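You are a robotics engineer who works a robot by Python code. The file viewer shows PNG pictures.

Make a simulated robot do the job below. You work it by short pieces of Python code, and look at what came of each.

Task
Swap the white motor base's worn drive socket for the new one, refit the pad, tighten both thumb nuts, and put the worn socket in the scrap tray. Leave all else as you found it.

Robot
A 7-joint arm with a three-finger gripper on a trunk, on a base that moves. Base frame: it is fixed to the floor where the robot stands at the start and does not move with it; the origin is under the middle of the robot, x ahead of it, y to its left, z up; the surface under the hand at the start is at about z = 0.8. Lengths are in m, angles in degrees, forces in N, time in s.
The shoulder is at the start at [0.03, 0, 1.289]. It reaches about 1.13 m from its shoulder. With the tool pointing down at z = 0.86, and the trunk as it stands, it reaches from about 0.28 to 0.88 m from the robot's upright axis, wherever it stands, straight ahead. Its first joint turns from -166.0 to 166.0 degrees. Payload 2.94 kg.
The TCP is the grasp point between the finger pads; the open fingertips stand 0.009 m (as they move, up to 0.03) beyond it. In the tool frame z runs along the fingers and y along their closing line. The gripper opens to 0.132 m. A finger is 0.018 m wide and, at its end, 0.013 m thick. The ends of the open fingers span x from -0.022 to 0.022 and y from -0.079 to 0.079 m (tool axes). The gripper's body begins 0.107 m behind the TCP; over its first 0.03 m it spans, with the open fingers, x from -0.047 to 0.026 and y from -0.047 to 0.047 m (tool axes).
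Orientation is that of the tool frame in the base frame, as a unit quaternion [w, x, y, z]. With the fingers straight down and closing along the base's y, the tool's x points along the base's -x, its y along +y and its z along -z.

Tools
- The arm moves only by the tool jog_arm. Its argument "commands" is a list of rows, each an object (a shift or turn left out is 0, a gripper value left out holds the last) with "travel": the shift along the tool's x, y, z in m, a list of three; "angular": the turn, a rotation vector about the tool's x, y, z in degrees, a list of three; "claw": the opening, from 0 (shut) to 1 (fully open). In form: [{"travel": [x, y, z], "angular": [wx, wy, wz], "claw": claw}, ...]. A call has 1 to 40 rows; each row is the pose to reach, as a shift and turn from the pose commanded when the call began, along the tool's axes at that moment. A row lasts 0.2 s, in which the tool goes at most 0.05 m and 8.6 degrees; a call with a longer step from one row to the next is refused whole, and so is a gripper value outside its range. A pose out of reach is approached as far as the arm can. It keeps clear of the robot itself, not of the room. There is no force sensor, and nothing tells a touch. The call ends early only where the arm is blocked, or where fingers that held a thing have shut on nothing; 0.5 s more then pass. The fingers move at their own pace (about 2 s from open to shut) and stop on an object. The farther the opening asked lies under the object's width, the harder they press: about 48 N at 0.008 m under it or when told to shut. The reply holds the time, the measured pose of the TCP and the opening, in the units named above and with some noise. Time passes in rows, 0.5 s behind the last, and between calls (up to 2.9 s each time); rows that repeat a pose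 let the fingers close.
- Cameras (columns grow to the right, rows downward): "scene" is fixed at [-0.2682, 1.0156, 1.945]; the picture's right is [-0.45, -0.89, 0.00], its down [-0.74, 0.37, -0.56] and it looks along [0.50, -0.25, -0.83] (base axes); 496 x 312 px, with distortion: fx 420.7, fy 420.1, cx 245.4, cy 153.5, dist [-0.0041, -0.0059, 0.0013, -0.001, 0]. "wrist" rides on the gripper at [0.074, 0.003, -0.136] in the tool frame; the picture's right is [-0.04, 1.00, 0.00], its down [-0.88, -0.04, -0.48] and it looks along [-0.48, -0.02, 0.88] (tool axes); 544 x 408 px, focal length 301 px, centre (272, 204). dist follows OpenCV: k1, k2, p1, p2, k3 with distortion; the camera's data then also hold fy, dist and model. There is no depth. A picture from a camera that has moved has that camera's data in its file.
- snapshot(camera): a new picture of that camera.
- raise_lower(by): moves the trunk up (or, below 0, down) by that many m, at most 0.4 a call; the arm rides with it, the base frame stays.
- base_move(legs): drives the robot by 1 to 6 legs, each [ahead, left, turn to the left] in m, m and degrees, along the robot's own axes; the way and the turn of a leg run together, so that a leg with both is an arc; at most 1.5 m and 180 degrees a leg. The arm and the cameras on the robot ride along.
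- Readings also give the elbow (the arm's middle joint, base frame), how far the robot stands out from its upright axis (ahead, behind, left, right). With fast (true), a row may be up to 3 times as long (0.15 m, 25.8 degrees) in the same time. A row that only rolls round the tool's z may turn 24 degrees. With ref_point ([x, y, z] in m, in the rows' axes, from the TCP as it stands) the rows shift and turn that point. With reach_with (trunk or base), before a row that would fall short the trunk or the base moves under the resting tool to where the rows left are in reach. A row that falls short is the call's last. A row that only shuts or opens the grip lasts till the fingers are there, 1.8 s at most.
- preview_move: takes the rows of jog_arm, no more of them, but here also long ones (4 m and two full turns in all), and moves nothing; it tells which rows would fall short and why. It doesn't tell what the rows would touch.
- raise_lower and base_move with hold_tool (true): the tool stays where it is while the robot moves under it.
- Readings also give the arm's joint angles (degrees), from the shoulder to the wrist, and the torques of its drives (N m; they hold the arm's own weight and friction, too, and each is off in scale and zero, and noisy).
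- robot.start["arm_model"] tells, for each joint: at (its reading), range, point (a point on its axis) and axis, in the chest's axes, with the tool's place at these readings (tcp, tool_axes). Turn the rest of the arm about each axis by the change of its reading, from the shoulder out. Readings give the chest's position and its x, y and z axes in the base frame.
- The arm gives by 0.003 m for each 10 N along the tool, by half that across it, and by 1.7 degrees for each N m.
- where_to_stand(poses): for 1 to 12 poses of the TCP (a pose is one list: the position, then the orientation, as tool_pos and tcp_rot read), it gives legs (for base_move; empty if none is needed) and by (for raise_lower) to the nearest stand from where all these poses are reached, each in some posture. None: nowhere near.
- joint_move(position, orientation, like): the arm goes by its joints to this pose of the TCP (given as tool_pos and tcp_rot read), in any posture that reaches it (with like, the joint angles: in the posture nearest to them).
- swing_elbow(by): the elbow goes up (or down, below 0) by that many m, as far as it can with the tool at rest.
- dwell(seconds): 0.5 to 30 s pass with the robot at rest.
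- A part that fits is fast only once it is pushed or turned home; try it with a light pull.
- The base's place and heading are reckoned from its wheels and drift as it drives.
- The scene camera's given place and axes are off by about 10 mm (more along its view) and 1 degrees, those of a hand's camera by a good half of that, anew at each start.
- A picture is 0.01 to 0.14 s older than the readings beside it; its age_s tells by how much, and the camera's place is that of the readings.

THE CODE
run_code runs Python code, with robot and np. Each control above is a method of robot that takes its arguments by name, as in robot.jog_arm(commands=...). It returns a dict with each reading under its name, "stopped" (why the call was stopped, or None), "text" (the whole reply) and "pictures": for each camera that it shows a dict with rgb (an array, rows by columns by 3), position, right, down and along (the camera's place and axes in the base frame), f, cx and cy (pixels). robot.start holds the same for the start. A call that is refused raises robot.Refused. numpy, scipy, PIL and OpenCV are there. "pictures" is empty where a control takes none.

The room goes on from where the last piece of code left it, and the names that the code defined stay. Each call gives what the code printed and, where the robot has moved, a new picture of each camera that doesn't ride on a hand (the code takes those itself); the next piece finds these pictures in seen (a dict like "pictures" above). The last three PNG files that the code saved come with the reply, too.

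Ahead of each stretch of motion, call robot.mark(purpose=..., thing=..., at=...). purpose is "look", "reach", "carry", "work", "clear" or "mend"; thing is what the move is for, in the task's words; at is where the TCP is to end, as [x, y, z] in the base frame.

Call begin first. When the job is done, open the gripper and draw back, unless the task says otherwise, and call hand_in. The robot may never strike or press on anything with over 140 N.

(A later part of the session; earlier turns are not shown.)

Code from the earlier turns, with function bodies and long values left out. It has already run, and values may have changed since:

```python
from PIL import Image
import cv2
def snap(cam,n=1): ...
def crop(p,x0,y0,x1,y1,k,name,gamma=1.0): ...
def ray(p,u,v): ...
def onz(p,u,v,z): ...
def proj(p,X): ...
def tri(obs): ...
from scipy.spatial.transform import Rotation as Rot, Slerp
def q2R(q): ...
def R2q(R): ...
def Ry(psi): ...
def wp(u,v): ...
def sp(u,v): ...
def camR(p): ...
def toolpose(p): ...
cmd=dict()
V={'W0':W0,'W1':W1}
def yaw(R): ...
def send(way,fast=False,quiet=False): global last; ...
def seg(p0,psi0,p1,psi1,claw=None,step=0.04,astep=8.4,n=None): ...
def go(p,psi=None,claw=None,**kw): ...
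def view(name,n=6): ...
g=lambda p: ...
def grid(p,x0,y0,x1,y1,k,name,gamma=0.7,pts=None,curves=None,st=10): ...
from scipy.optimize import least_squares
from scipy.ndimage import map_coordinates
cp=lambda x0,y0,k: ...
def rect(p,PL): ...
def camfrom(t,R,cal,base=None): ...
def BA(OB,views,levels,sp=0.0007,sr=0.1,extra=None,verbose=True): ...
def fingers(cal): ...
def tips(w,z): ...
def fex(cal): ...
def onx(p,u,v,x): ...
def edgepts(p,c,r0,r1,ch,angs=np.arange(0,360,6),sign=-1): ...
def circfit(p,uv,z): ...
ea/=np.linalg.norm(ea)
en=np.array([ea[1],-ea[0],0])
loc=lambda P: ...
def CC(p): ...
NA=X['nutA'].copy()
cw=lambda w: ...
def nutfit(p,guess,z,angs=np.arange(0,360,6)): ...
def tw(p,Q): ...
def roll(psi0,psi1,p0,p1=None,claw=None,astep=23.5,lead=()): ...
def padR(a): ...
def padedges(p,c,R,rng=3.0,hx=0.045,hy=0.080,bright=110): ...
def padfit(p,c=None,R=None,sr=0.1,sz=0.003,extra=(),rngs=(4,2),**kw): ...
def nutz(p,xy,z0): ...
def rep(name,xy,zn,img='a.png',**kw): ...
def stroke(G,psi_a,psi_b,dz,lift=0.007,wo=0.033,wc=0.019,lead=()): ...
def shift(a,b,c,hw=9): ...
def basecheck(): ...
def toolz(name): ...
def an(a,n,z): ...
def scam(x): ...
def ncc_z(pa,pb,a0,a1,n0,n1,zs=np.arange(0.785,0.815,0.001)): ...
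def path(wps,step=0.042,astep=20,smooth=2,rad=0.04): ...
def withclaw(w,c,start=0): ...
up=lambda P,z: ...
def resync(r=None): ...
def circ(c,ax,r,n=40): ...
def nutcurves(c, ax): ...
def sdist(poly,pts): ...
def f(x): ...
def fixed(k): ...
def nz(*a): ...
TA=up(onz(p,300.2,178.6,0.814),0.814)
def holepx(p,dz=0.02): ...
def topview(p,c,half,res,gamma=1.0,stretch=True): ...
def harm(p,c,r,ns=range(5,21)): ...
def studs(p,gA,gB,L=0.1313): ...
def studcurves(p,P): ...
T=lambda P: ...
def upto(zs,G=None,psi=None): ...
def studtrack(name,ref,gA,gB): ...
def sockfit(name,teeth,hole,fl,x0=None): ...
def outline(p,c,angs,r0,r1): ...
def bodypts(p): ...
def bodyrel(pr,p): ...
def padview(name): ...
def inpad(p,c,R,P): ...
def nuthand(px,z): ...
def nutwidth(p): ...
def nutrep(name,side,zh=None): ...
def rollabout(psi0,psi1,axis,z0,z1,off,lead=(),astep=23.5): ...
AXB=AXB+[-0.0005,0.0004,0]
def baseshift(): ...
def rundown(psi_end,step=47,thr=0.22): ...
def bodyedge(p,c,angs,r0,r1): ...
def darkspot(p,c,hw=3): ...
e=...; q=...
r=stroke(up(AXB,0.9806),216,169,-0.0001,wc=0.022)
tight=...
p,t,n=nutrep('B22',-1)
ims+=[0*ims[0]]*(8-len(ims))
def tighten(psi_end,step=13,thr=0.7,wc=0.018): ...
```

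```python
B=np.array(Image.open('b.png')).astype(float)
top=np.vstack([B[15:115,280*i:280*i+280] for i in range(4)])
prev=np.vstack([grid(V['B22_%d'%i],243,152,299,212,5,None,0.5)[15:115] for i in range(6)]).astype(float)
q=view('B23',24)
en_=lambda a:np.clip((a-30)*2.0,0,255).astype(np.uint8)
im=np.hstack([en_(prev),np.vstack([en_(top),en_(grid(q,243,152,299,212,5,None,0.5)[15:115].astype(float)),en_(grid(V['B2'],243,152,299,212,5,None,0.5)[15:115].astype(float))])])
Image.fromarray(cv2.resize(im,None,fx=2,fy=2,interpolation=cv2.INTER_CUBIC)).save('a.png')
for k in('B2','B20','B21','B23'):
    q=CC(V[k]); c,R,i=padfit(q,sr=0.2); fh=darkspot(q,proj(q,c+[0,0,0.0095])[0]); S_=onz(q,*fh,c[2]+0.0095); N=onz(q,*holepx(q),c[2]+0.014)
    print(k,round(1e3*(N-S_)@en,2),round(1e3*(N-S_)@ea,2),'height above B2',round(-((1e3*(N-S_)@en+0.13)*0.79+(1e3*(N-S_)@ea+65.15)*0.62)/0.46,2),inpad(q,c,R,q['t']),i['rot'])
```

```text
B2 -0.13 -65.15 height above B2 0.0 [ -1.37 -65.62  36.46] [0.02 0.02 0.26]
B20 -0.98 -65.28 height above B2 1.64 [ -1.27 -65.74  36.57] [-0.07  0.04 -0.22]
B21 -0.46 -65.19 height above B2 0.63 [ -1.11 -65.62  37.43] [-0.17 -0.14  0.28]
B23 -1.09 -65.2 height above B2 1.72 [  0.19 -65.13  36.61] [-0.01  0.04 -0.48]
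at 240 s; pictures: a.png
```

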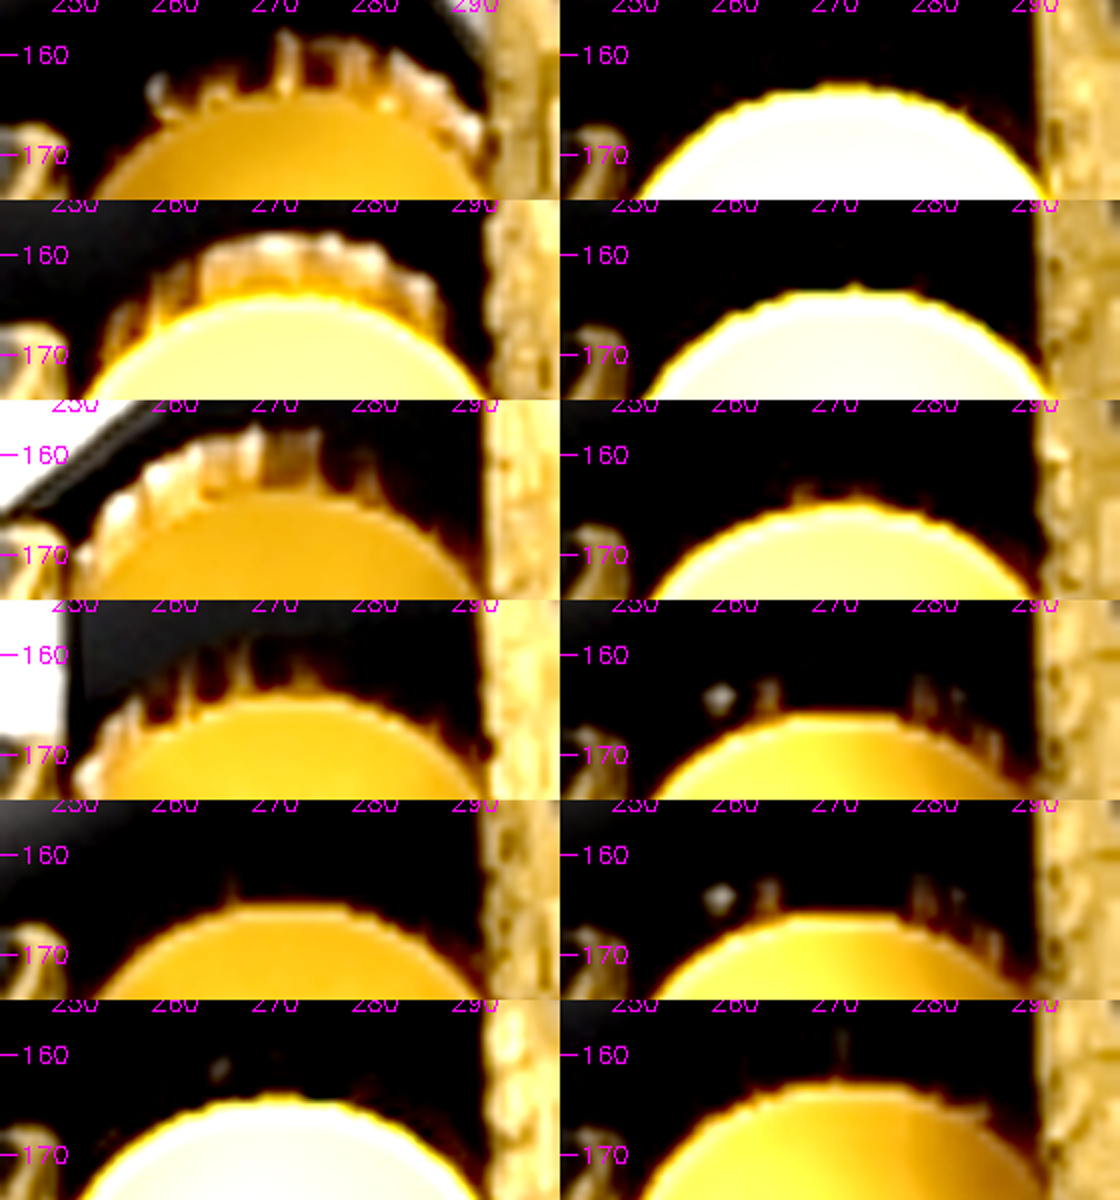

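```python
def patch(ref,q,c,guess,hw):
    A=g(ref);B=g(q);x,y=int(round(c[0])),int(round(c[1])); M=np.array([[1,0,x-hw+guess[0]-c[0]],[0,1,y-hw+guess[1]-c[1]]],np.float32)
    try: cc_,M=cv2.findTransformECC(A[y-hw:y+hw+1,x-hw:x+hw+1],B,M,cv2.MOTION_TRANSLATION,(3,100,1e-6),None,3)
    except Exception: return None
    return np.array(c)+M[:,2]-[x-hw,y-hw] if cc_>0.9 else None
def moved(q,x):
    R=Rot.from_rotvec(x[3:]).as_matrix(); d=dict(q); Rc=R@camR(q); d.update(position=q['t']+x[:3]+R@(q['position']-q['t']),right=Rc[:,0],down=Rc[:,1],along=Rc[:,2],t=q['t']+x[:3],R=R@q['R']); return d
def register(ref,q,feats):
    P=[];U=[]
    for (u,v,z,hw) in feats:
        X_=onz(ref,u,v,z); m=patch(ref,q,(u,v),proj(q,X_)[0],hw)
        if m is not None: P.append(X_);U.append(m)
    A={a:P_ for a,r,P_ in bodypts(ref)};Bq={a:proj(q,P_)[0] for a,r,P_ in bodypts(q)}; EP=[];EU=[];EN=[]
    for a in A:
        if a in Bq and (a-3)%360 in A and (a+3)%360 in A:
            t=np.diff(proj(q,[A[(a-3)%360],A[(a+3)%360]]),axis=0)[0]; EP.append(A[a]);EU.append(Bq[a]);EN.append(np.array([t[1],-t[0]])/np.linalg.norm(t))
    def f(x):
        m=moved(q,x); r=[((proj(m,P)-U)/0.12).ravel(),x[:3]/0.002,x[3:]/0.005]
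        if EP: r.append(((proj(m,EP)-EU)*EN).sum(1)/0.25)
        return np.concatenate(r)
    s=least_squares(f,np.zeros(6),x_scale=1e-3,loss='soft_l1'); return moved(q,s.x),(len(P),len(EP),round(float(np.median(np.abs(s.fun))),2))
ref=CC(V['B2']); c0,R0_,i=padfit(ref,sr=0.2); N0=onz(ref,*holepx(ref),c0[2]+0.0138)
FB=[(55,36,0.948,9),(457,206,0.825,9),(430,185,0.812,8),(476,277,0.815,14),(528,322,0.84,10),(492,166,0.84,9),(402,262,0.812,9)]
for k in('B1','B16','B18','B19','B20','B21','B23'):
    q,info=register(ref,CC(V[k]),FB); o,d=ray(q,*holepx(q,0.039 if k=='B1' else 0.021)); Pn=o+d*((N0-o)[:2]@d[:2]/(d[:2]@d[:2])); c,R,i=padfit(q,sr=0.2)
    print(k,info,'nut vs original mm',np.round(1e3*(Pn-N0),2),'pad',np.round(1e3*(c-c0),2),i['rot'],'tool yaw',round(yaw(q['R']),2))
```

```text
B1 (7, 9, 0.41) nut vs original mm [ 0.06 -0.03  0.1 ] pad [0.07 0.14 0.47] [-0.    0.07  0.3 ] tool yaw -117.96
B16 (7, 7, 0.37) nut vs original mm [ 0.01 -0.01  2.95] pad [0.34 0.48 0.17] [ 0.02 -0.02  0.27] tool yaw -118.24
B18 (7, 8, 0.53) nut vs original mm [-0.03  0.02  2.01] pad [ 0.26  0.49 -0.01] [-0.01  0.    0.27] tool yaw -118.19
B19 (7, 9, 0.46) nut vs original mm [-0.02  0.01  1.06] pad [0.26 0.43 0.02] [0.05 0.03 0.24] tool yaw -118.0
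B20 (7, 9, 0.43) nut vs original mm [-0.01  0.01  0.17] pad [0.35 0.54 0.03] [-0.08  0.01  0.31] tool yaw -118.16
B21 (7, 7, 0.22) nut vs original mm [ 0.01 -0.   -0.05] pad [0.3  0.42 0.09] [ 0.02 -0.02  0.26] tool yaw -118.06
B23 (6, 8, 0.39) nut vs original mm [ 0.06 -0.04  0.19] pad [0.27 0.34 0.4 ] [0.04 0.12 0.25] tool yaw -116.94
at 240 s; pictures: none, as the robot has not moved
```

```python
robot.mark(purpose='clear',thing='thumb nut',at=list(up(AXB,0.997)))
send([(cmd['p'],cmd['R'],cw(0.033)),(up(AXB,0.987),cmd['R'],None),(up(AXB,0.998),cmd['R'],None)])
view('B24',12); ref1=CC(V['B1']); ref1,_=register(ref,ref1,FB)
FB1=[tuple(proj(ref1,onz(ref,u,v,z))[0])+(z,hw) for u,v,z,hw in FB]
q,info=register(ref1,CC(V['B24']),FB1); o,d=ray(q,*holepx(q,0.04)); Pn=o+d*((N0-o)[:2]@d[:2]/(d[:2]@d[:2])); print(info,'nut vs original mm',np.round(1e3*(Pn-N0),2),yaw(q['R']))
Image.fromarray(np.hstack([grid(V[k],240,140,305,205,8,None,0.5) for k in('B1','B24')])).save('b.png')
if abs(Pn[2]-N0[2])<0.0003:
    robot.mark(purpose='reach',thing='thumb nut',at=list(up(TA,0.834)))
    w=path([(up(AXB,1.035),-110),(up(TA,1.03),5),(up(TA,0.855),35)],astep=14,step=0.04,rad=0.05)
    send(withclaw(w,cw(0.040),2),fast=True)
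    p=CC(view('A10')); x=nutfit(p,TA,0.815); print(x,p['t'],p['R'].T@(up(x[0],0.815)-p['t']))
    grid(p,170,80,380,260,4,'a.png',0.8);
```

```text
t 241.3 pos [0.3586 0.7344 0.9978] err mm [ 0.9 -1.3 -0.2] rot err [-0.02  0.26 -0.15] w 0.0334 psi -118.0
   j [-47.5, 16.0, 38.6, 93.5, 0.4, 31.7, 165.0] tq [-1.0, -26.72, -19.88, -11.21, -0.22, 0.09, -0.14]
(7, 11, 0.4) nut vs original mm [-0.05  0.03  0.21] -118.13000244333801
t 244.5 pos [0.2671 0.9987 0.8562] err mm [1.8 0.4 1.2] rot err [-0.11 -0.03 -0.2 ] w 0.0401 psi 35.0
   j [-68.2, 51.1, 29.5, 60.2, -0.2, 38.9, 33.2] tq [-0.95, -38.85, -21.42, -12.1, -0.2, 0.08, -0.08]
(array([0.265 , 0.9994, 0.003 ]), 0.06, array([0.2642, 0.9991, 0.0134]), 0.55) [0.2651 0.9992 0.8573] [-0.0001  0.0002  0.0423]
at 244 s; pictures: scene, b.png, a.png
```

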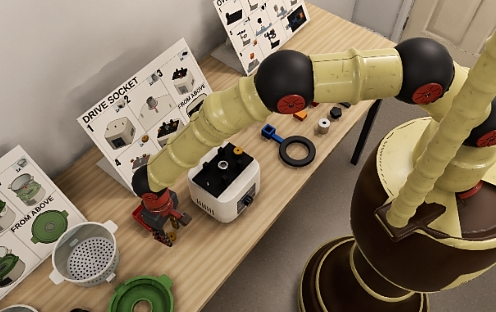

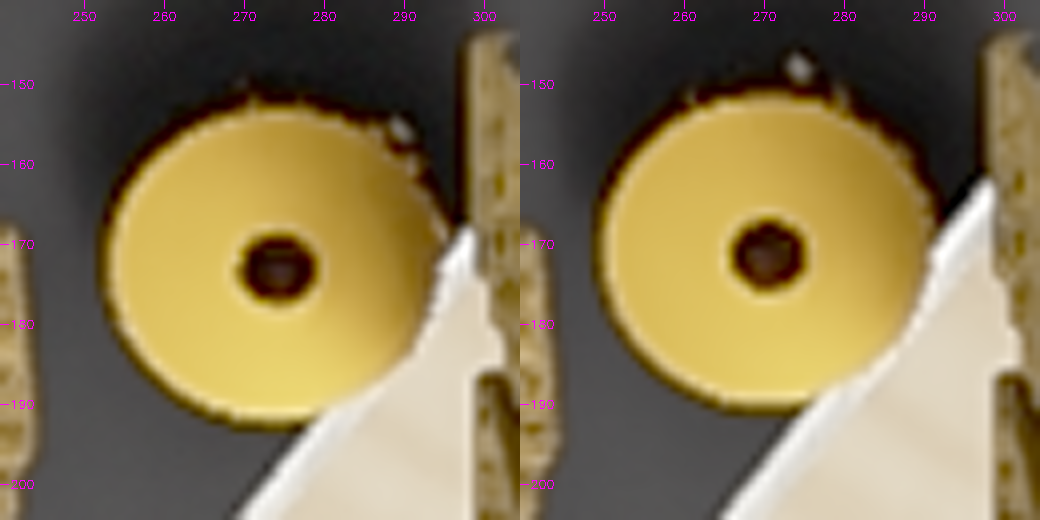

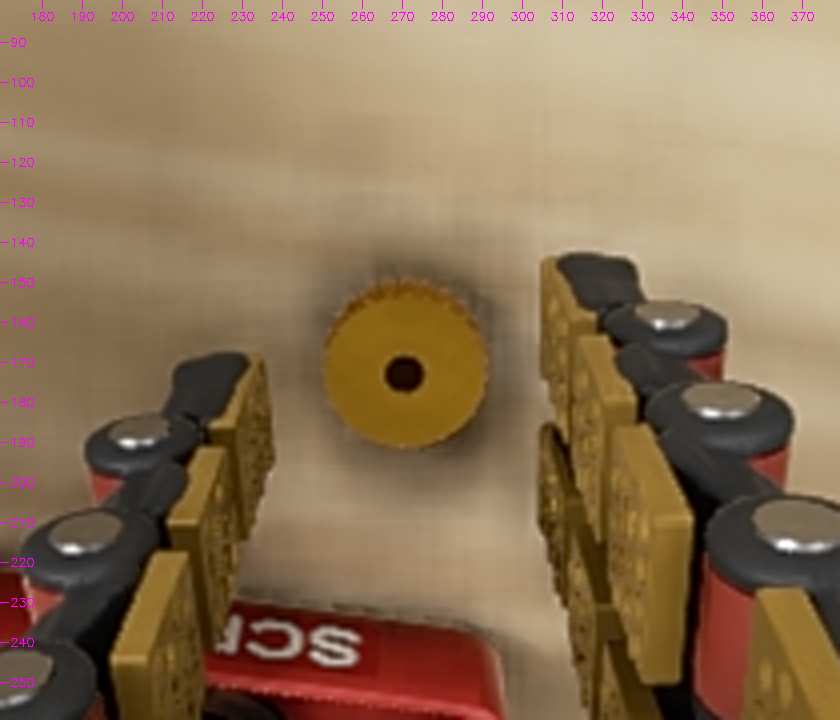

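```python
G5=up(cmd['p']+Ry(35)@[-0.0005,-0.0001,0],0.8332)
send([(up(G5,0.842),Ry(35),None),(G5,Ry(35),None),(G5,Ry(35),cw(0.023))])
p=CC(view('A11')); h0=holepx(p); print(h0,p['t'],nutwidth(p))
GA=up(NA+[0.0003,0.0002,0],0.9825)
robot.mark(purpose='carry',thing='thumb nut',at=list(GA))
if h0[1]>185 and p['t'][2]<0.8365:
    r=upto([0.842,0.86],G5); p=CC(view('A12')); h1=holepx(p); print(h1)
    if not r['stopped'] and np.abs(h1-h0).max()<0.7:
        r=send(path([(up(G5,1.015),125),(up(GA,1.018),222),(up(GA,0.987),226)],astep=8.4,step=0.03,rad=0.035))
        p,t,n=nutrep('A13',1,0.019); print(nutwidth(p))
grid(p,0,0,544,408,2,'a.png',0.7,st=50)
Image.fromarray(np.hstack([grid(V[k],235,145,305,215,6,None,0.6) for k in('A7','A12','A13') if k in V])).save('b.png')
for k in('A2','A4','A5','A6','A7','A8'):
    q=CC(V[k]); c,R,i=padfit(q,sr=0.2); hp=holepx(q); o,d=ray(q,*hp); S_=c+R@[0,0.0657,0]; P=o+d*((S_-o)[:2]@d[:2]/(d[:2]@d[:2]))
    print(k,i['rot'],'tool',inpad(q,c,R,q['t']),'nut if on stud',inpad(q,c,R,P),'in hand',np.round(1e3*q['R'].T@(P-q['t']),1),np.round(hp,1),nutwidth(q)[0][2])
```

```text
t 246.1 pos [0.2659 0.9994 0.8345] err mm [0.1 0.9 1.3] rot err [-0.03  0.11  0.17] w 0.0255 psi 35.0
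   j [-68.2, 53.8, 29.4, 58.5, -0.1, 38.1, 32.8] tq [-1.51, -39.24, -21.77, -12.24, -0.23, 0.09, -0.1]
[270.4985 186.2474] [0.2659 0.9989 0.8355] (array([0.0032, 0.0005, 0.0139]), 0.43)
t 247.0 pos [0.2659 0.9983 0.86  ] err mm [ 0.1 -0.2  0. ] rot err [0.   0.   0.17] w 0.0255 psi 35.0
   j [-68.2, 50.9, 29.3, 60.3, -0.1, 39.2, 32.8] tq [-1.55, -39.18, -22.68, -12.92, -0.25, 0.1, -0.22]
[270.5129 186.3071]
t 252.4 pos [0.3027 0.8575 0.9864] err mm [-0.6  2.  -0.6] rot err [-0.15  0.06 -0.46] w 0.0255 psi 226.0
   j [-59.7, 24.5, 35.5, 83.7, -0.1, 36.1, -166.1] tq [-1.03, -31.38, -20.57, -11.79, -0.31, 0.01, -0.05]
A13 padrot [0.05 0.41 0.02] tool [-1.2  66.37 42.23] nut if on stud [-0.28 66.22 21.75] in hand [ 0.7  0.3 20.5] px [270.5 186.2] raw z 0.9869
    nut at assumed depth [ 0.36 66.44 23.24]
(array([0.0021, 0.0001, 0.013 ]), 0.76)
A2 [0.26 0.08 0.02] tool [-0.57 64.44 37.04] nut if on stud [ 0.03 65.77 14.87] in hand [ 1.5  0.5 22.2] [270.9 183.9] 0.012922882488025051
A4 [0.09 0.45 0.25] tool [-1.67 65.58 38.1 ] nut if on stud [-0.02 65.52 15.76] in hand [ 1.4  0.5 22.4] [270.9 183.8] 0.012654563445784323
A5 [-0.05  0.52  0.95] tool [-1.48 65.96 39.37] nut if on stud [-0.07 65.52 16.59] in hand [ 1.   0.8 22.8] [271.5 184.2] 0.012733823286259565
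A6 [0.01 0.55 0.33] tool [-1.85 65.95 40.68] nut if on stud [-0.09 65.57 17.73] in hand [ 1.3  0.8 23. ] [271.5 183.6] 0.012734963554770592
A7 [0.01 0.33 0.67] tool [-1.19 65.81 42.01] nut if on stud [-0.04 65.57 18.56] in hand [ 0.9  0.5 23.5] [270.9 183.8] 0.012652612791558469
A8 [0.07 0.4  0.11] tool [-1.66 65.39 45.67] nut if on stud [ 0.02 65.36 20.27] in hand [ 1.4  0.6 25.4] [271.1 181.7] 0.012880729055874268
at 252 s; pictures: scene, a.png, b.png
```

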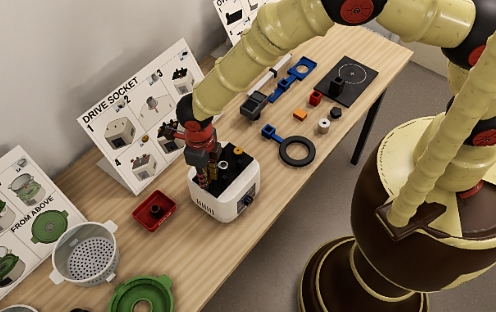

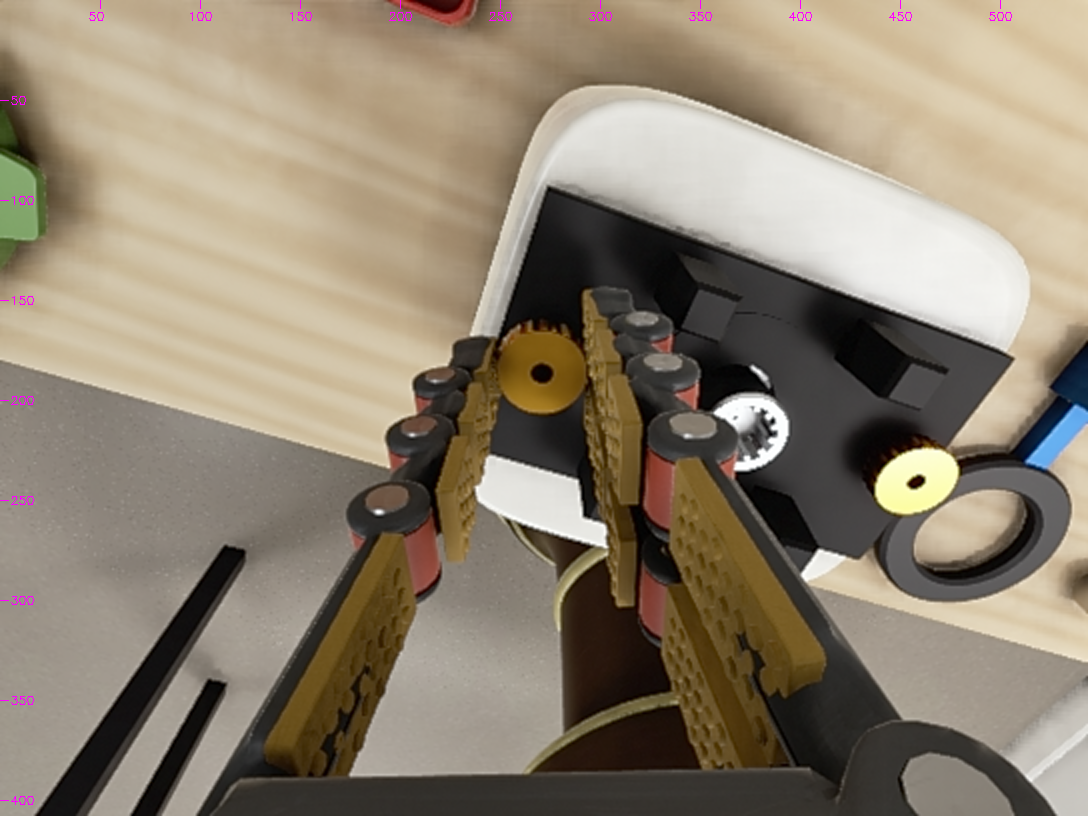

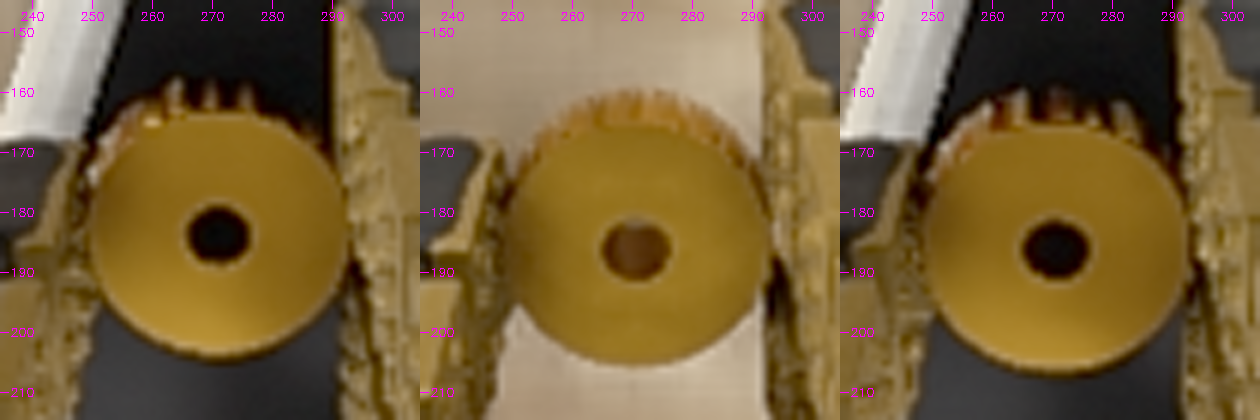

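```python
refA=CC(V['A7']); cA,RA,i=padfit(refA,sr=0.2); NA7=onz(refA,*holepx(refA),cA[2]+0.0186)
grid(refA,0,0,544,408,2,'c.png',0.7,st=50)
FA=[(18,113,0.82,9),(16,82,0.82,9),(520,232,0.812,10),(493,268,0.81,24)]
q,info=register(refA,CC(V['A13']),FA); Pn=tw(q,[nuthand(holepx(q),0.020)])[0]; dv=Pn-NA7; print(info,'nut vs stud axis',dv*1e3)
def farhole(q,P):
    x=nutfit(q,P,P[2])[0]; return proj(q,[x[0],x[1],P[2]])[0]
PB=cA+RA@[0,-0.0657,0.0142]; b0=onz(refA,*farhole(refA,PB),PB[2]); o,d=ray(q,*farhole(q,PB)); print('nut B vs original',1e3*(o+d*((b0-o)[:2]@d[:2]/(d[:2]@d[:2]))-b0))
corr=-(dv*[1,1,0]+0.00075*ea)/2; print(corr)
if np.linalg.norm(dv[:2]-0.00075*ea[:2])<0.001:
    GA=cmd['p']+corr
    upto([0.9865,0.985,0.9835],GA); p,t,n=nutrep('A14',1,0.020)
    q,info=register(refA,p,FA); print(info,'nut vs stud axis',1e3*(tw(q,[nuthand(holepx(q),0.020)])[0]-NA7))
    Image.fromarray(np.hstack([grid(V[k],235,145,305,215,6,None,0.6) for k in('A7','A13','A14')])).save('b.png')
```

```text
(4, 13, 0.58) nut vs stud axis [-0.2024  0.9803  3.6832]
nut B vs original [ 0.1545  0.0022 -0.1246]
[ 0.0003 -0.0008 -0.    ]
t 253.3 pos [0.3026 0.8557 0.9833] err mm [-1.   1.  -0.2] rot err [-0.15  0.06  0.05] w 0.0255 psi 226.0
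   j [-59.5, 24.8, 35.6, 83.6, 0.0, 35.7, -166.9] tq [1.3, -31.98, -20.02, -11.02, -0.66, 0.33, -0.14]
A14 padrot [0.01 0.63 0.07] tool [-1.46 65.07 39.74] nut if on stud [ 0.1  64.89 20.79] in hand [ 1.3  0.6 19. ] px [271.  186.5] raw z 0.9847
    nut at assumed depth [-0.34 64.73 19.75]
(4, 13, 0.53) nut vs stud axis [ 0.3896 -0.581   1.0727]
at 253 s; pictures: scene, c.png, b.png
```

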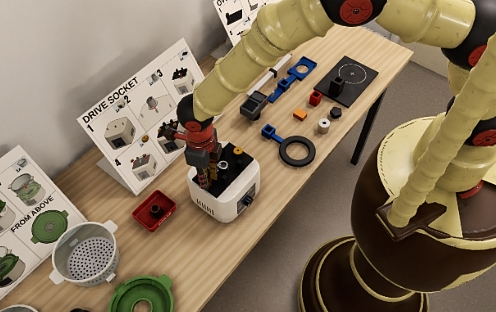

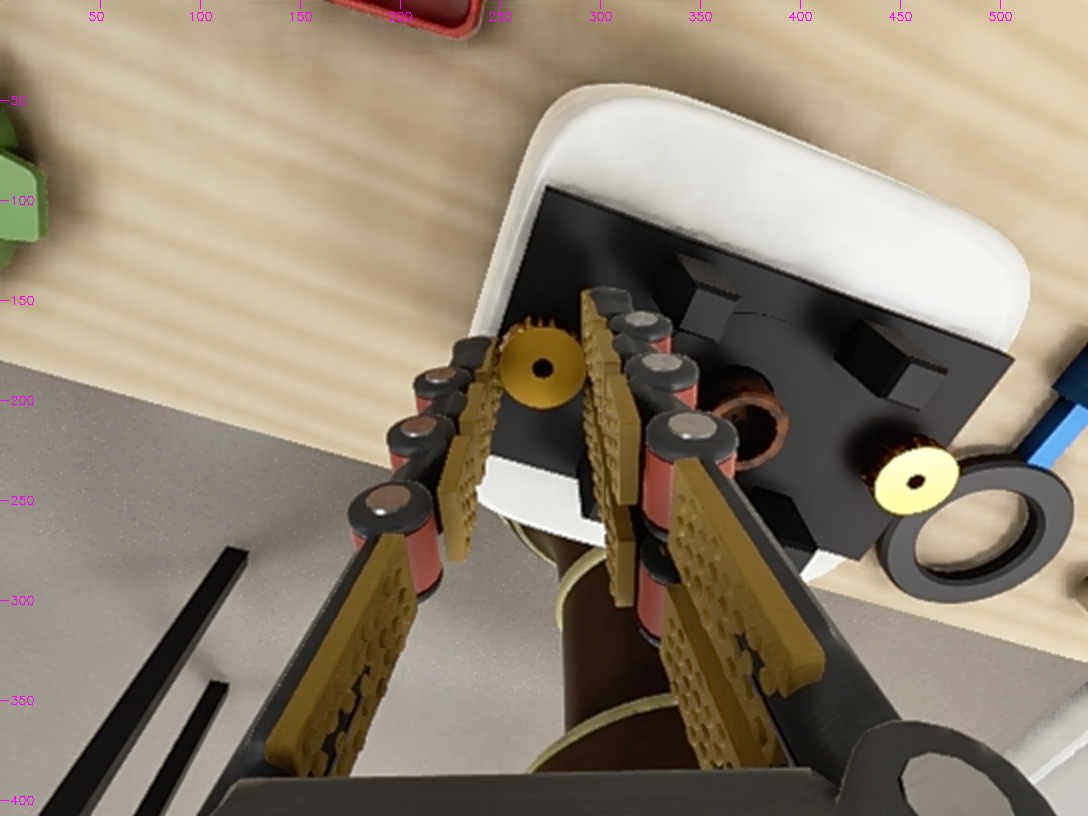

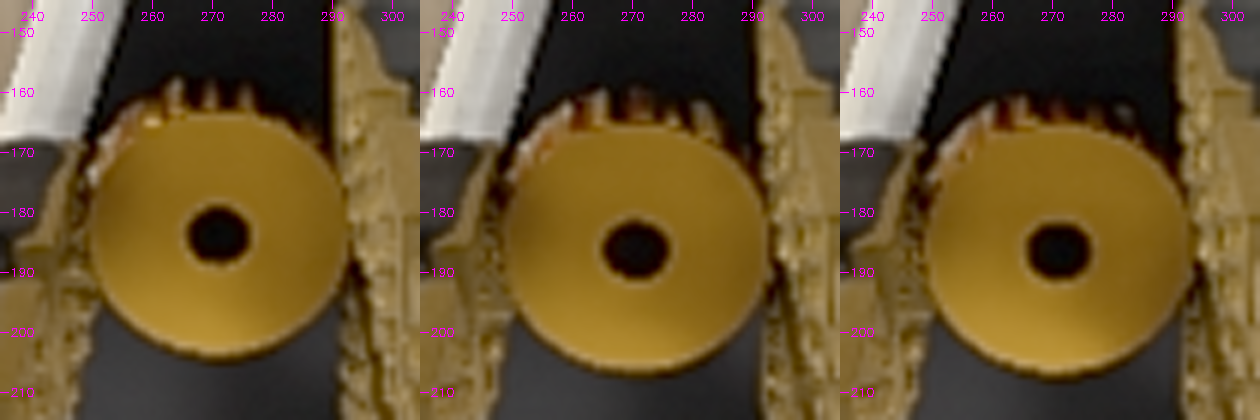

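```python
off=(0.0008,0.0002); AXA=cmd['p']+cmd['R']@[off[0],off[1],0]+0.0014*ea+0.0003*en; print(AXA)
robot.mark(purpose='work',thing='thumb nut',at=list(up(AXA,0.980)))
w=[(up(AXA,0.9828)-Ry(226)@[off[0],off[1],0],Ry(226),None)]+rollabout(226,-108,AXA,0.9820,0.9810,off,lead=(6,18,36))
send(w); p,t,n=nutrep('A15',1)
upto([0.9845]); p,t2,n2=nutrep('A16',1); print('rise',t2[2]-t[2])
grid(p,0,0,544,408,2,'a.png',0.7,st=50);
```

```text
[0.304  0.8565 0.9835]
t 257.0 pos [0.3039 0.8556 0.9805] err mm [ 0.4 -0.2 -0.5] rot err [ 0.12  0.23 -0.39] w 0.0255 psi -108.0
   j [-59.3, 25.0, 35.6, 83.6, 0.5, 35.4, 166.9] tq [2.23, -30.32, -19.46, -10.78, -1.05, -0.15, -0.08]
A15 padrot [ 0.47  0.11 -1.03] tool [-1.13 64.97 37.42] nut if on stud [ 0.03 65.86 18.97] in hand [ 1.5  0.3 18.4] px [270.4 186.5] raw z 0.9823
t 257.4 pos [0.3039 0.8556 0.9806] err mm [ 0.4 -0.2 -3.9] rot err [ 0.12  0.23 -0.23] w 0.0255 psi -108.0
   j [-59.3, 24.9, 35.6, 83.8, 0.5, 35.4, 166.9] tq [2.16, -33.5, -21.97, -12.01, -1.12, 0.26, -0.06]
A16 padrot [0.12 0.37 0.04] tool [-1.33 64.93 37.66] nut if on stud [-0.09 65.78 19.01] in hand [ 1.4  0.3 18.7] px [270.4 186.5] raw z 0.9824
rise 0.23999999999999488
at 257 s; pictures: scene, a.png
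```

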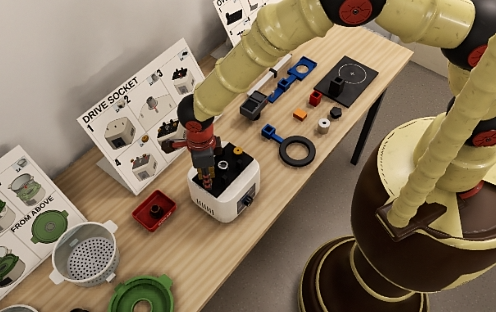

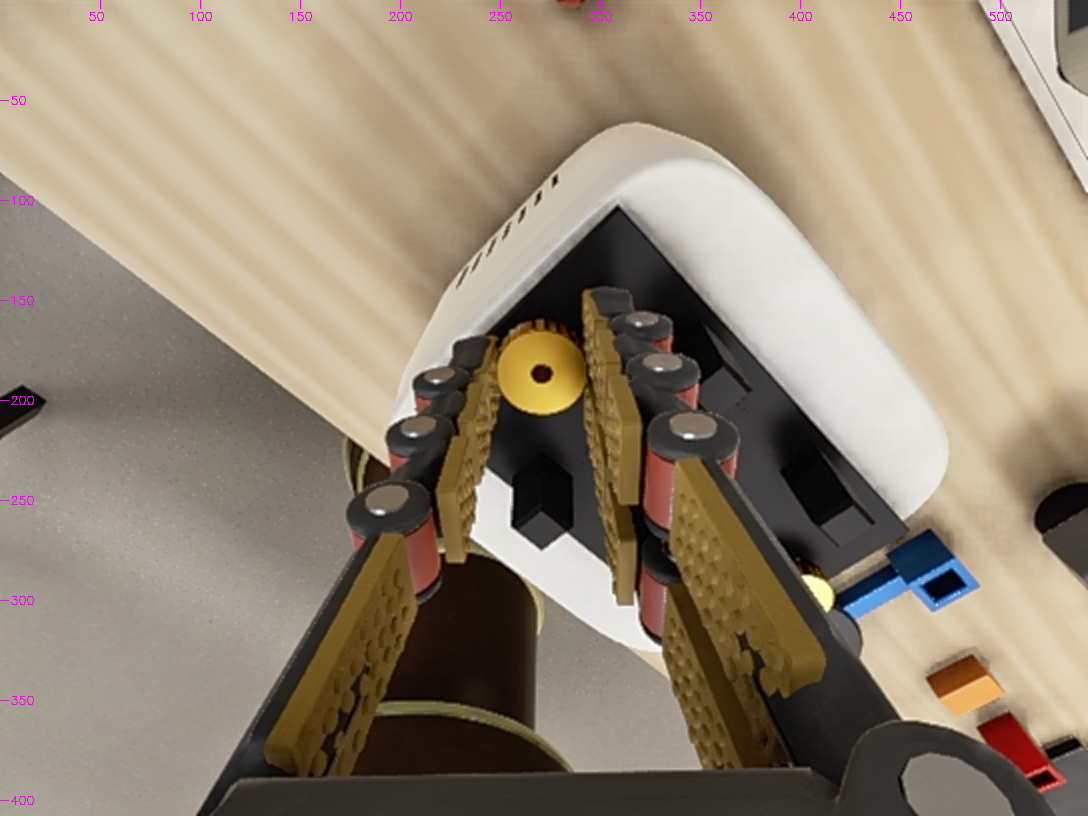

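```python
def heightA(name):
    q,info=register(refA,CC(view(name,8)),FA+[(457.5,240.7,PB[2],12)]); o,d=ray(q,*holepx(q,0.022)); Pn=o+d*((NA7-o)[:2]@d[:2]/(d[:2]@d[:2]))
    dv=Pn-tw(q,[[0.0005,0.0003,0.02]])[0]; hgt=1e3*(Pn[2]-NA7[2])+1298/360
    print(name,info,'above seat mm',round(hgt,2),'centre error',np.round(1e3*dv,1)); return hgt,dv*[1,1,0],q
def windback(G,psi,lift=0.007,wo=0.033):
    G=np.array(G,float); s0=cmd['psi']; U=G+[0,0,lift]
    return send([(cmd['p'],Ry(s0),cw(wo)),(U,Ry(s0),None)]+roll(s0,psi,U)+[(G,Ry(psi),None)])
AXA=AXA+0.0008*ea
for k,z in enumerate((0.9820,0.9818,0.9814)):
    r=windback(up(AXA,z),226); hg,dv,q=heightA('A%d'%(17+k))
    if r['stopped'] or hg<0.7 or hg>3.7 or np.linalg.norm(dv)>0.003: break
    if np.linalg.norm(dv)>0.0005: AXA=AXA+0.8*dv; pre=[(up(AXA,z),Ry(226),None)]
    else: pre=[]
    r=send(pre+[(up(AXA,z),Ry(226),cw(0.022))]+roll(226,-108,up(AXA,z),up(AXA,z-0.001)))
    if r['stopped']: break
print(baseshift()); grid(CC(view('tmp')),140,40,404,280,4,'a.png',0.6);
```

```text
t 262.0 pos [0.305  0.8566 0.983 ] err mm [ 1.4 -0.6  1. ] rot err [-0.19  0.17  0.01] w 0.0331 psi 226.0
   j [-59.4, 25.1, 35.6, 83.2, 0.2, 36.0, -167.0] tq [-1.3, -31.38, -20.7, -11.42, -0.19, -0.02, -0.11]
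A17 (5, 13, 0.52) above seat mm 3.41 centre error [-1.1 -0.7  0.7]
t 266.6 pos [0.3041 0.857  0.9805] err mm [ 1.4  0.3 -0.5] rot err [-0.11  0.35 -0.14] w 0.0257 psi -108.0
   j [-59.5, 25.2, 35.7, 83.3, 0.4, 35.8, 167.0] tq [0.75, -31.75, -21.76, -13.46, -0.61, -0.4, -0.08]
t 271.0 pos [0.3047 0.8558 0.9817] err mm [ 2.  -0.9 -0.1] rot err [-0.03  0.36 -0.1 ] w 0.0328 psi 226.0
   j [-59.4, 24.9, 36.0, 83.2, 0.4, 35.8, -167.1] tq [-0.98, -31.75, -20.35, -11.73, -0.28, -0.02, -0.12]
A18 (4, 12, 0.44) above seat mm 2.44 centre error [-0.   0.1 -0.8]
t 275.3 pos [0.3037 0.8555 0.9803] err mm [ 1.  -1.2 -0.5] rot err [-0.11  0.35  0.02] w 0.0255 psi -108.0
   j [-59.5, 25.2, 35.8, 83.2, 0.5, 35.9, 166.7] tq [-0.49, -30.06, -20.71, -12.52, -0.27, -0.31, -0.18]
t 280.0 pos [0.3035 0.857  0.9817] err mm [0.8 0.3 0.3] rot err [-0.24  0.27 -0.1 ] w 0.0327 psi 226.0
   j [-59.6, 25.0, 35.7, 83.2, 0.1, 36.0, -166.7] tq [-1.24, -31.83, -20.79, -11.67, -0.2, 0.03, -0.05]
A19 (5, 13, 0.58) above seat mm 1.45 centre error [ 0.3 -0.6 -1.7]
t 284.6 pos [0.3028 0.8558 0.9812] err mm [-0.2 -0.4  0.8] rot err [-0.2   0.28 -0.39] w 0.0255 psi -108.0
   j [-59.6, 25.2, 35.7, 83.2, 0.0, 35.9, 167.7] tq [0.2, -29.11, -19.74, -11.56, -0.43, -0.13, -0.33]
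[(array([-0.15, -0.02]), 0.98), (array([-0.1 ,  0.05]), 0.993)]
at 285 s; pictures: scene, a.png
```

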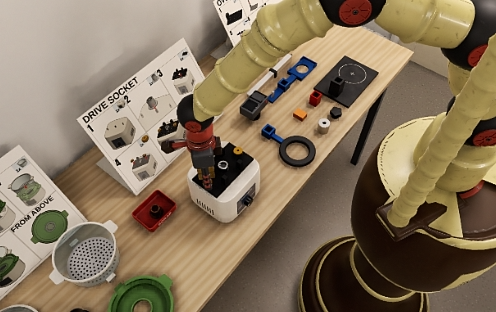

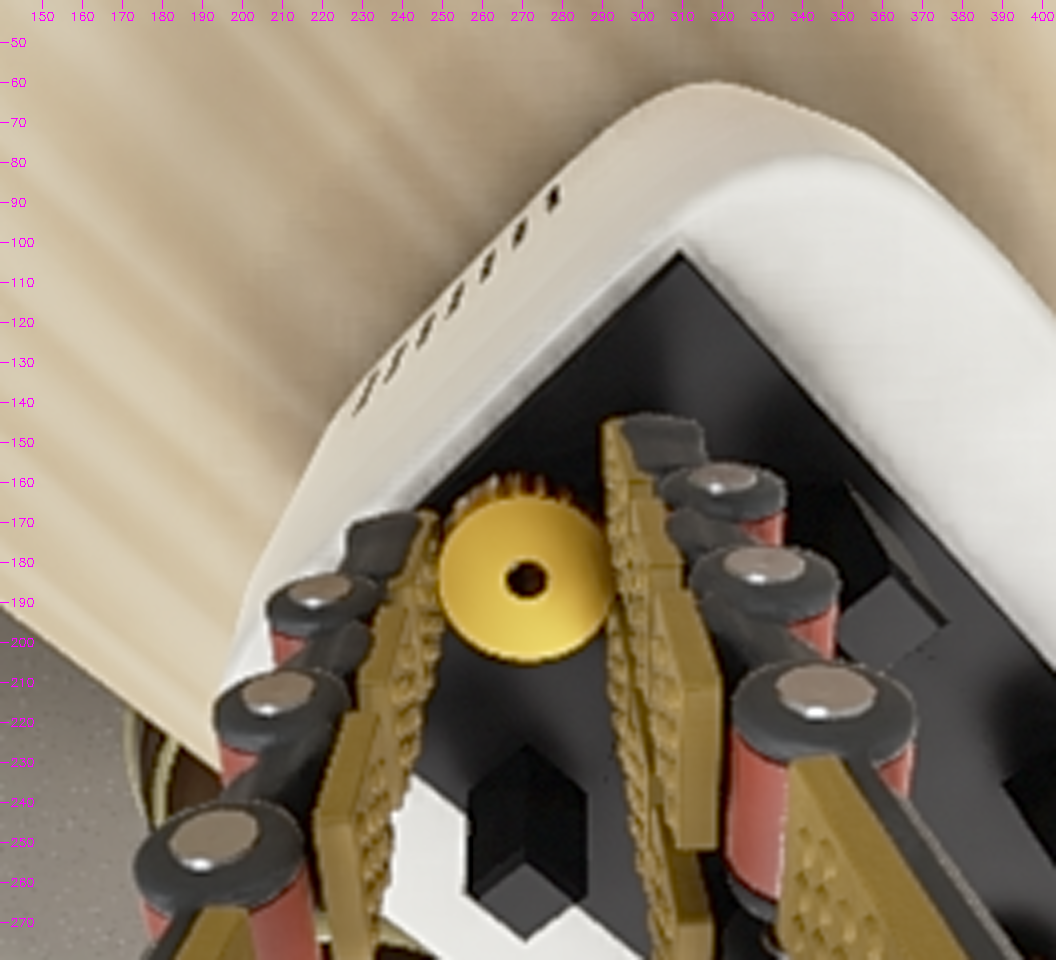

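```python
z=0.9804
r=windback(up(AXA,z),226); hg,dv,q=heightA('A20')
if np.linalg.norm(dv)>0.0005: AXA=AXA+0.8*dv; pre=[(up(AXA,z),Ry(226),None)]
else: pre=[]
turn=float(np.clip(hg*360+20,60,240)); a1=226-turn
r=send(pre+[(up(AXA,z),Ry(226),cw(0.022))]+roll(226,a1,up(AXA,z),up(AXA,z-0.0005))); b=baseshift(); print(b)
if np.abs(b[0][0]).max()<0.5:
    r=send([(cmd['p'],cmd['R'],cw(0.018))]+roll(a1,a1-48,cmd['p'],astep=12)); print(baseshift())
    view('A21',12); r=send([(cmd['p'],Ry(cmd['psi']-7),None)]); view('A22',12)
    Image.fromarray(np.vstack([grid(V[k],238,150,304,190,14,None,0.6) for k in('A21','A22')])).save('a.png')
    print([holepx(CC(V[k])) for k in('A21','A22')])
```

```text
t 289.1 pos [0.3031 0.8562 0.9809] err mm [0.1 0.  0.5] rot err [0.06 0.15 0.01] w 0.0326 psi 226.0
   j [-59.6, 24.8, 36.1, 83.3, 0.1, 35.5, -166.7] tq [-0.61, -30.92, -20.45, -11.72, -0.19, -0.01, -0.07]
A20 (5, 11, 0.36) above seat mm 0.46 centre error [ 0.6 -0.3 -0.8]
t 292.0 pos [0.3035 0.8534 0.9797] err mm [ 0.  -2.5 -0.2] rot err [-0.04  0.11  0.24] w 0.0255 psi 39.5
   j [-59.4, 25.0, 35.9, 83.4, 0.3, 35.4, 19.2] tq [0.01, -30.17, -21.06, -12.28, -0.29, 0.06, -0.1]
[(array([-0.15, -0.02]), 0.979), (array([-0.12,  0.04]), 0.993)]
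t 293.8 pos [0.3033 0.8532 0.9795] err mm [-0.2 -2.7 -0.4] rot err [-0.24 -0.1   0.21] w 0.0255 psi -8.5
   j [-59.5, 25.1, 35.8, 83.5, -0.2, 35.3, 67.6] tq [-1.33, -31.66, -21.95, -13.52, -0.19, -0.36, 0.05]
[(array([-0.13, -0.02]), 0.979), (array([-0.12,  0.03]), 0.993)]
t 294.6 pos [0.304  0.8559 0.9804] err mm [ 0.5 -0.   0.5] rot err [0.02 0.11 0.07] w 0.0252 psi -15.5
   j [-59.5, 25.1, 35.8, 83.5, 0.2, 35.3, 74.4] tq [1.06, -31.95, -21.61, -13.44, -0.28, -0.46, 0.12]
[array([271.3603, 184.3539]), array([271.3453, 185.26  ])]
at 295 s; pictures: scene, a.png
```

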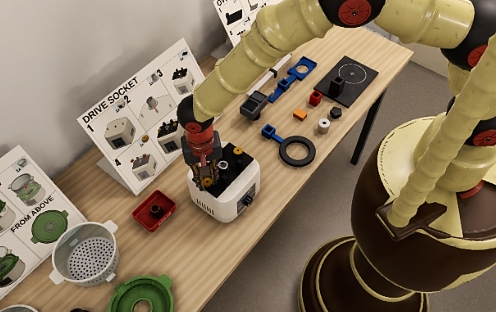

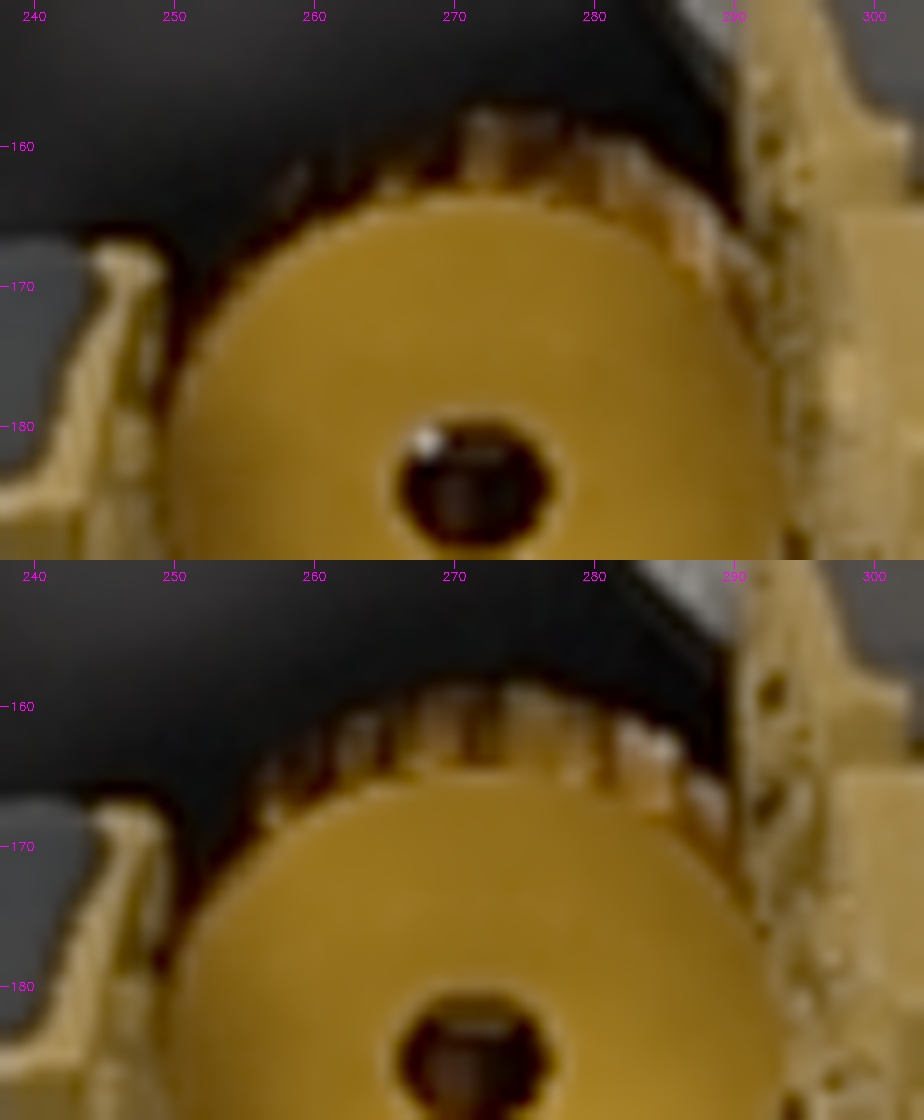

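```python
def knurl(name,zs=(0.003,0.005,0.007)):
    q=CC(V[name]); hp=holepx(q); N=onz(q,*hp,q['t'][2]-0.0215); az=yaw(q['R'])+180; t=np.radians(az+np.arange(-45,45.1,0.5)); v=0
    for dz in zs:
        uv=proj(q,N+np.c_[0.0135*np.cos(t),0.0135*np.sin(t),0*t-dz]); v=v+np.log(map_coordinates(q['f32'][...,0],[uv[:,1],uv[:,0]],order=3).clip(1)+15)
    from scipy.ndimage import gaussian_filter1d as gf
    v=(v-gf(v,16))*np.hanning(len(v)); o={n:np.mean(v*np.exp(1j*n*t)) for n in(18,20,22,24,26)}
    return {n:(round(abs(a),3),round(float(np.degrees(np.angle(a))/n%(360/n)),1)) for n,a in o.items() if n in(20,24)}
for k in('A1','A2','A20','A21','A22'): print(k,round(V[k]['cmd']['psi'],1),knurl(k))
for k in('B22_0','B22_1','B22_2','B22_3'): print(k,round(V[k]['cmd']['psi'],1),knurl(k))
r=send([(cmd['p'],Ry(cmd['psi']-1.5),None)]); view('A23',12); print(knurl('A23'))
print([shift(V['A22'],V['A23'],c,10) for c in[(150,100),(200,60),(330,60)]])
grid(CC(V['A23']),0,0,544,408,2,'a.png',0.7,st=50);
```

```text
A1 -70.0 {20: (np.float64(0.144), 13.6), 24: (np.float64(0.2), 14.3)}
A2 -70.0 {20: (np.float64(0.13), 15.9), 24: (np.float64(0.028), 13.3)}
A20 226.0 {20: (np.float64(0.098), 7.1), 24: (np.float64(0.146), 1.2)}
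A21 -8.5 {20: (np.float64(0.119), 4.4), 24: (np.float64(0.072), 2.4)}
A22 -15.5 {20: (np.float64(0.147), 6.1), 24: (np.float64(0.12), 2.5)}
B22_0 169.0 {20: (np.float64(0.191), 5.8), 24: (np.float64(0.194), 2.7)}
B22_1 122.0 {20: (np.float64(0.101), 11.3), 24: (np.float64(0.073), 0.7)}
B22_2 75.0 {20: (np.float64(0.119), 12.0), 24: (np.float64(0.16), 7.0)}
B22_3 28.0 {20: (np.float64(0.089), 1.5), 24: (np.float64(0.107), 7.7)}
t 295.0 pos [0.304  0.856  0.9804] err mm [0.5 0.1 0.5] rot err [-0.08  0.24  0.42] w 0.0252 psi -17.0
   j [-59.4, 25.2, 35.8, 83.4, 0.4, 35.6, 75.3] tq [0.53, -31.44, -21.92, -13.76, -0.32, -0.39, 0.1]
{20: (np.float64(0.194), 6.3), 24: (np.float64(0.153), 2.7)}
[(array([-0.98,  2.83]), 0.993), (array([-1.08,  1.58]), 0.982), (array([-1.77, -0.55]), 0.996)]
at 295 s; pictures: scene, a.png
```

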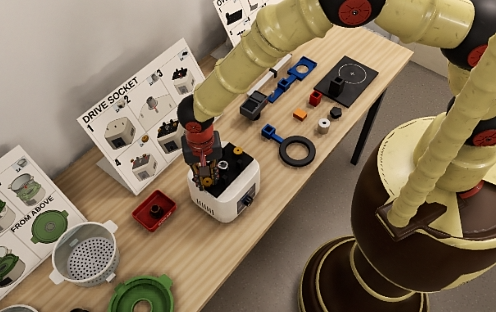

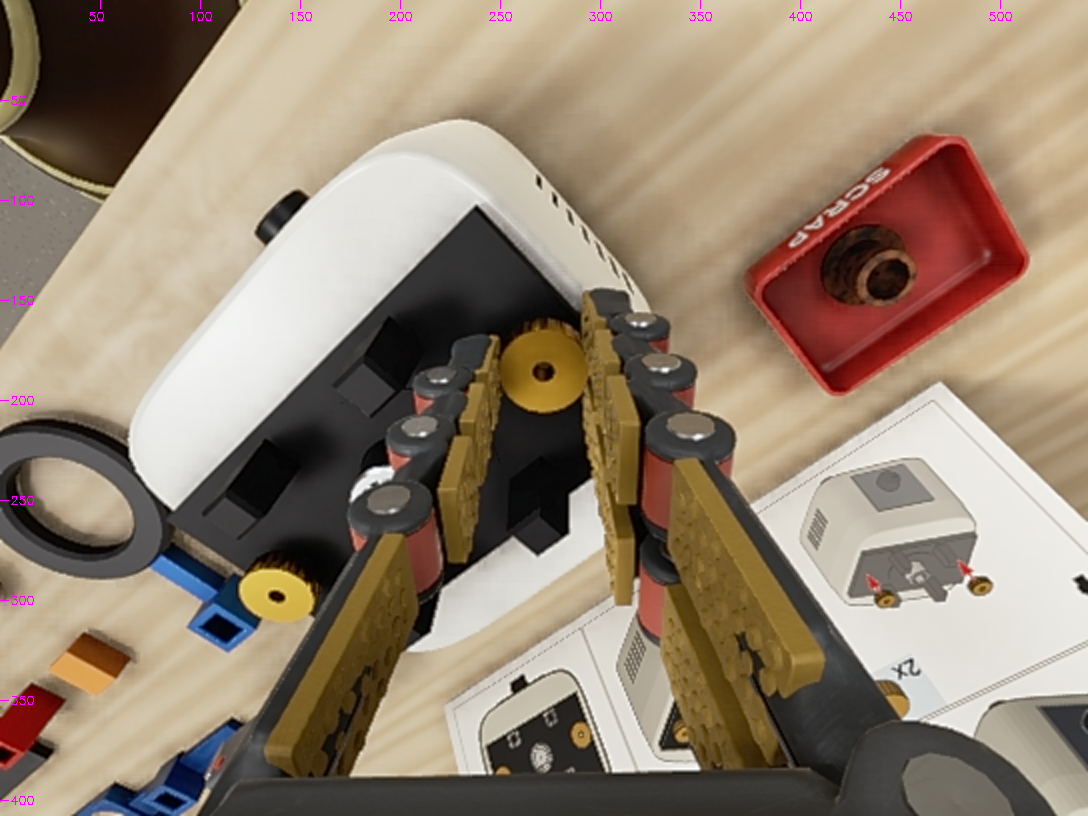

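```python
Gd=up(cmd['p']+0.0005*ea,0.9762); s0=cmd['psi']
r=send([(cmd['p'],Ry(s0),cw(0.031)),(Gd,Ry(s0),None),(Gd,Ry(s0),0.0),(Gd,Ry(s0-2.5),None)]); view('A24',12); print(knurl('A24'),holepx(CC(V['A24'])))
r=send([(Gd,Ry(s0-10),None)]); view('A25',12); print(knurl('A25'),holepx(CC(V['A25'])),baseshift())
Image.fromarray(np.vstack([grid(V[k],238,152,304,182,12,None,0.6) for k in('A23','A24','A25')])).save('a.png')
```

```text
t 296.9 pos [0.3032 0.8563 0.9775] err mm [-0.1 -0.1  1.3] rot err [0.19 0.43 0.82] w 0.0252 psi -19.5
   j [-59.4, 25.4, 35.9, 83.3, 0.7, 35.1, 77.2] tq [0.32, -31.45, -22.25, -13.57, -0.14, -0.41, 0.26]
{20: (np.float64(0.278), 8.1), 24: (np.float64(0.218), 3.9)} [271.2736 187.5175]
t 297.5 pos [0.3034 0.8565 0.9767] err mm [0.1 0.1 0.5] rot err [-0.03  0.36  1.2 ] w 0.0252 psi -27.0
   j [-59.4, 25.6, 35.8, 83.2, 0.6, 35.4, 84.6] tq [0.78, -30.65, -21.36, -13.02, -0.43, -0.46, 0.5]
{20: (np.float64(0.109), 6.4), 24: (np.float64(0.056), 3.0)} [270.6129 188.4139] [(array([-0.14, -0.02]), 0.978), (array([-0.13,  0.04]), 0.993)]
at 297 s; pictures: scene, a.png
```

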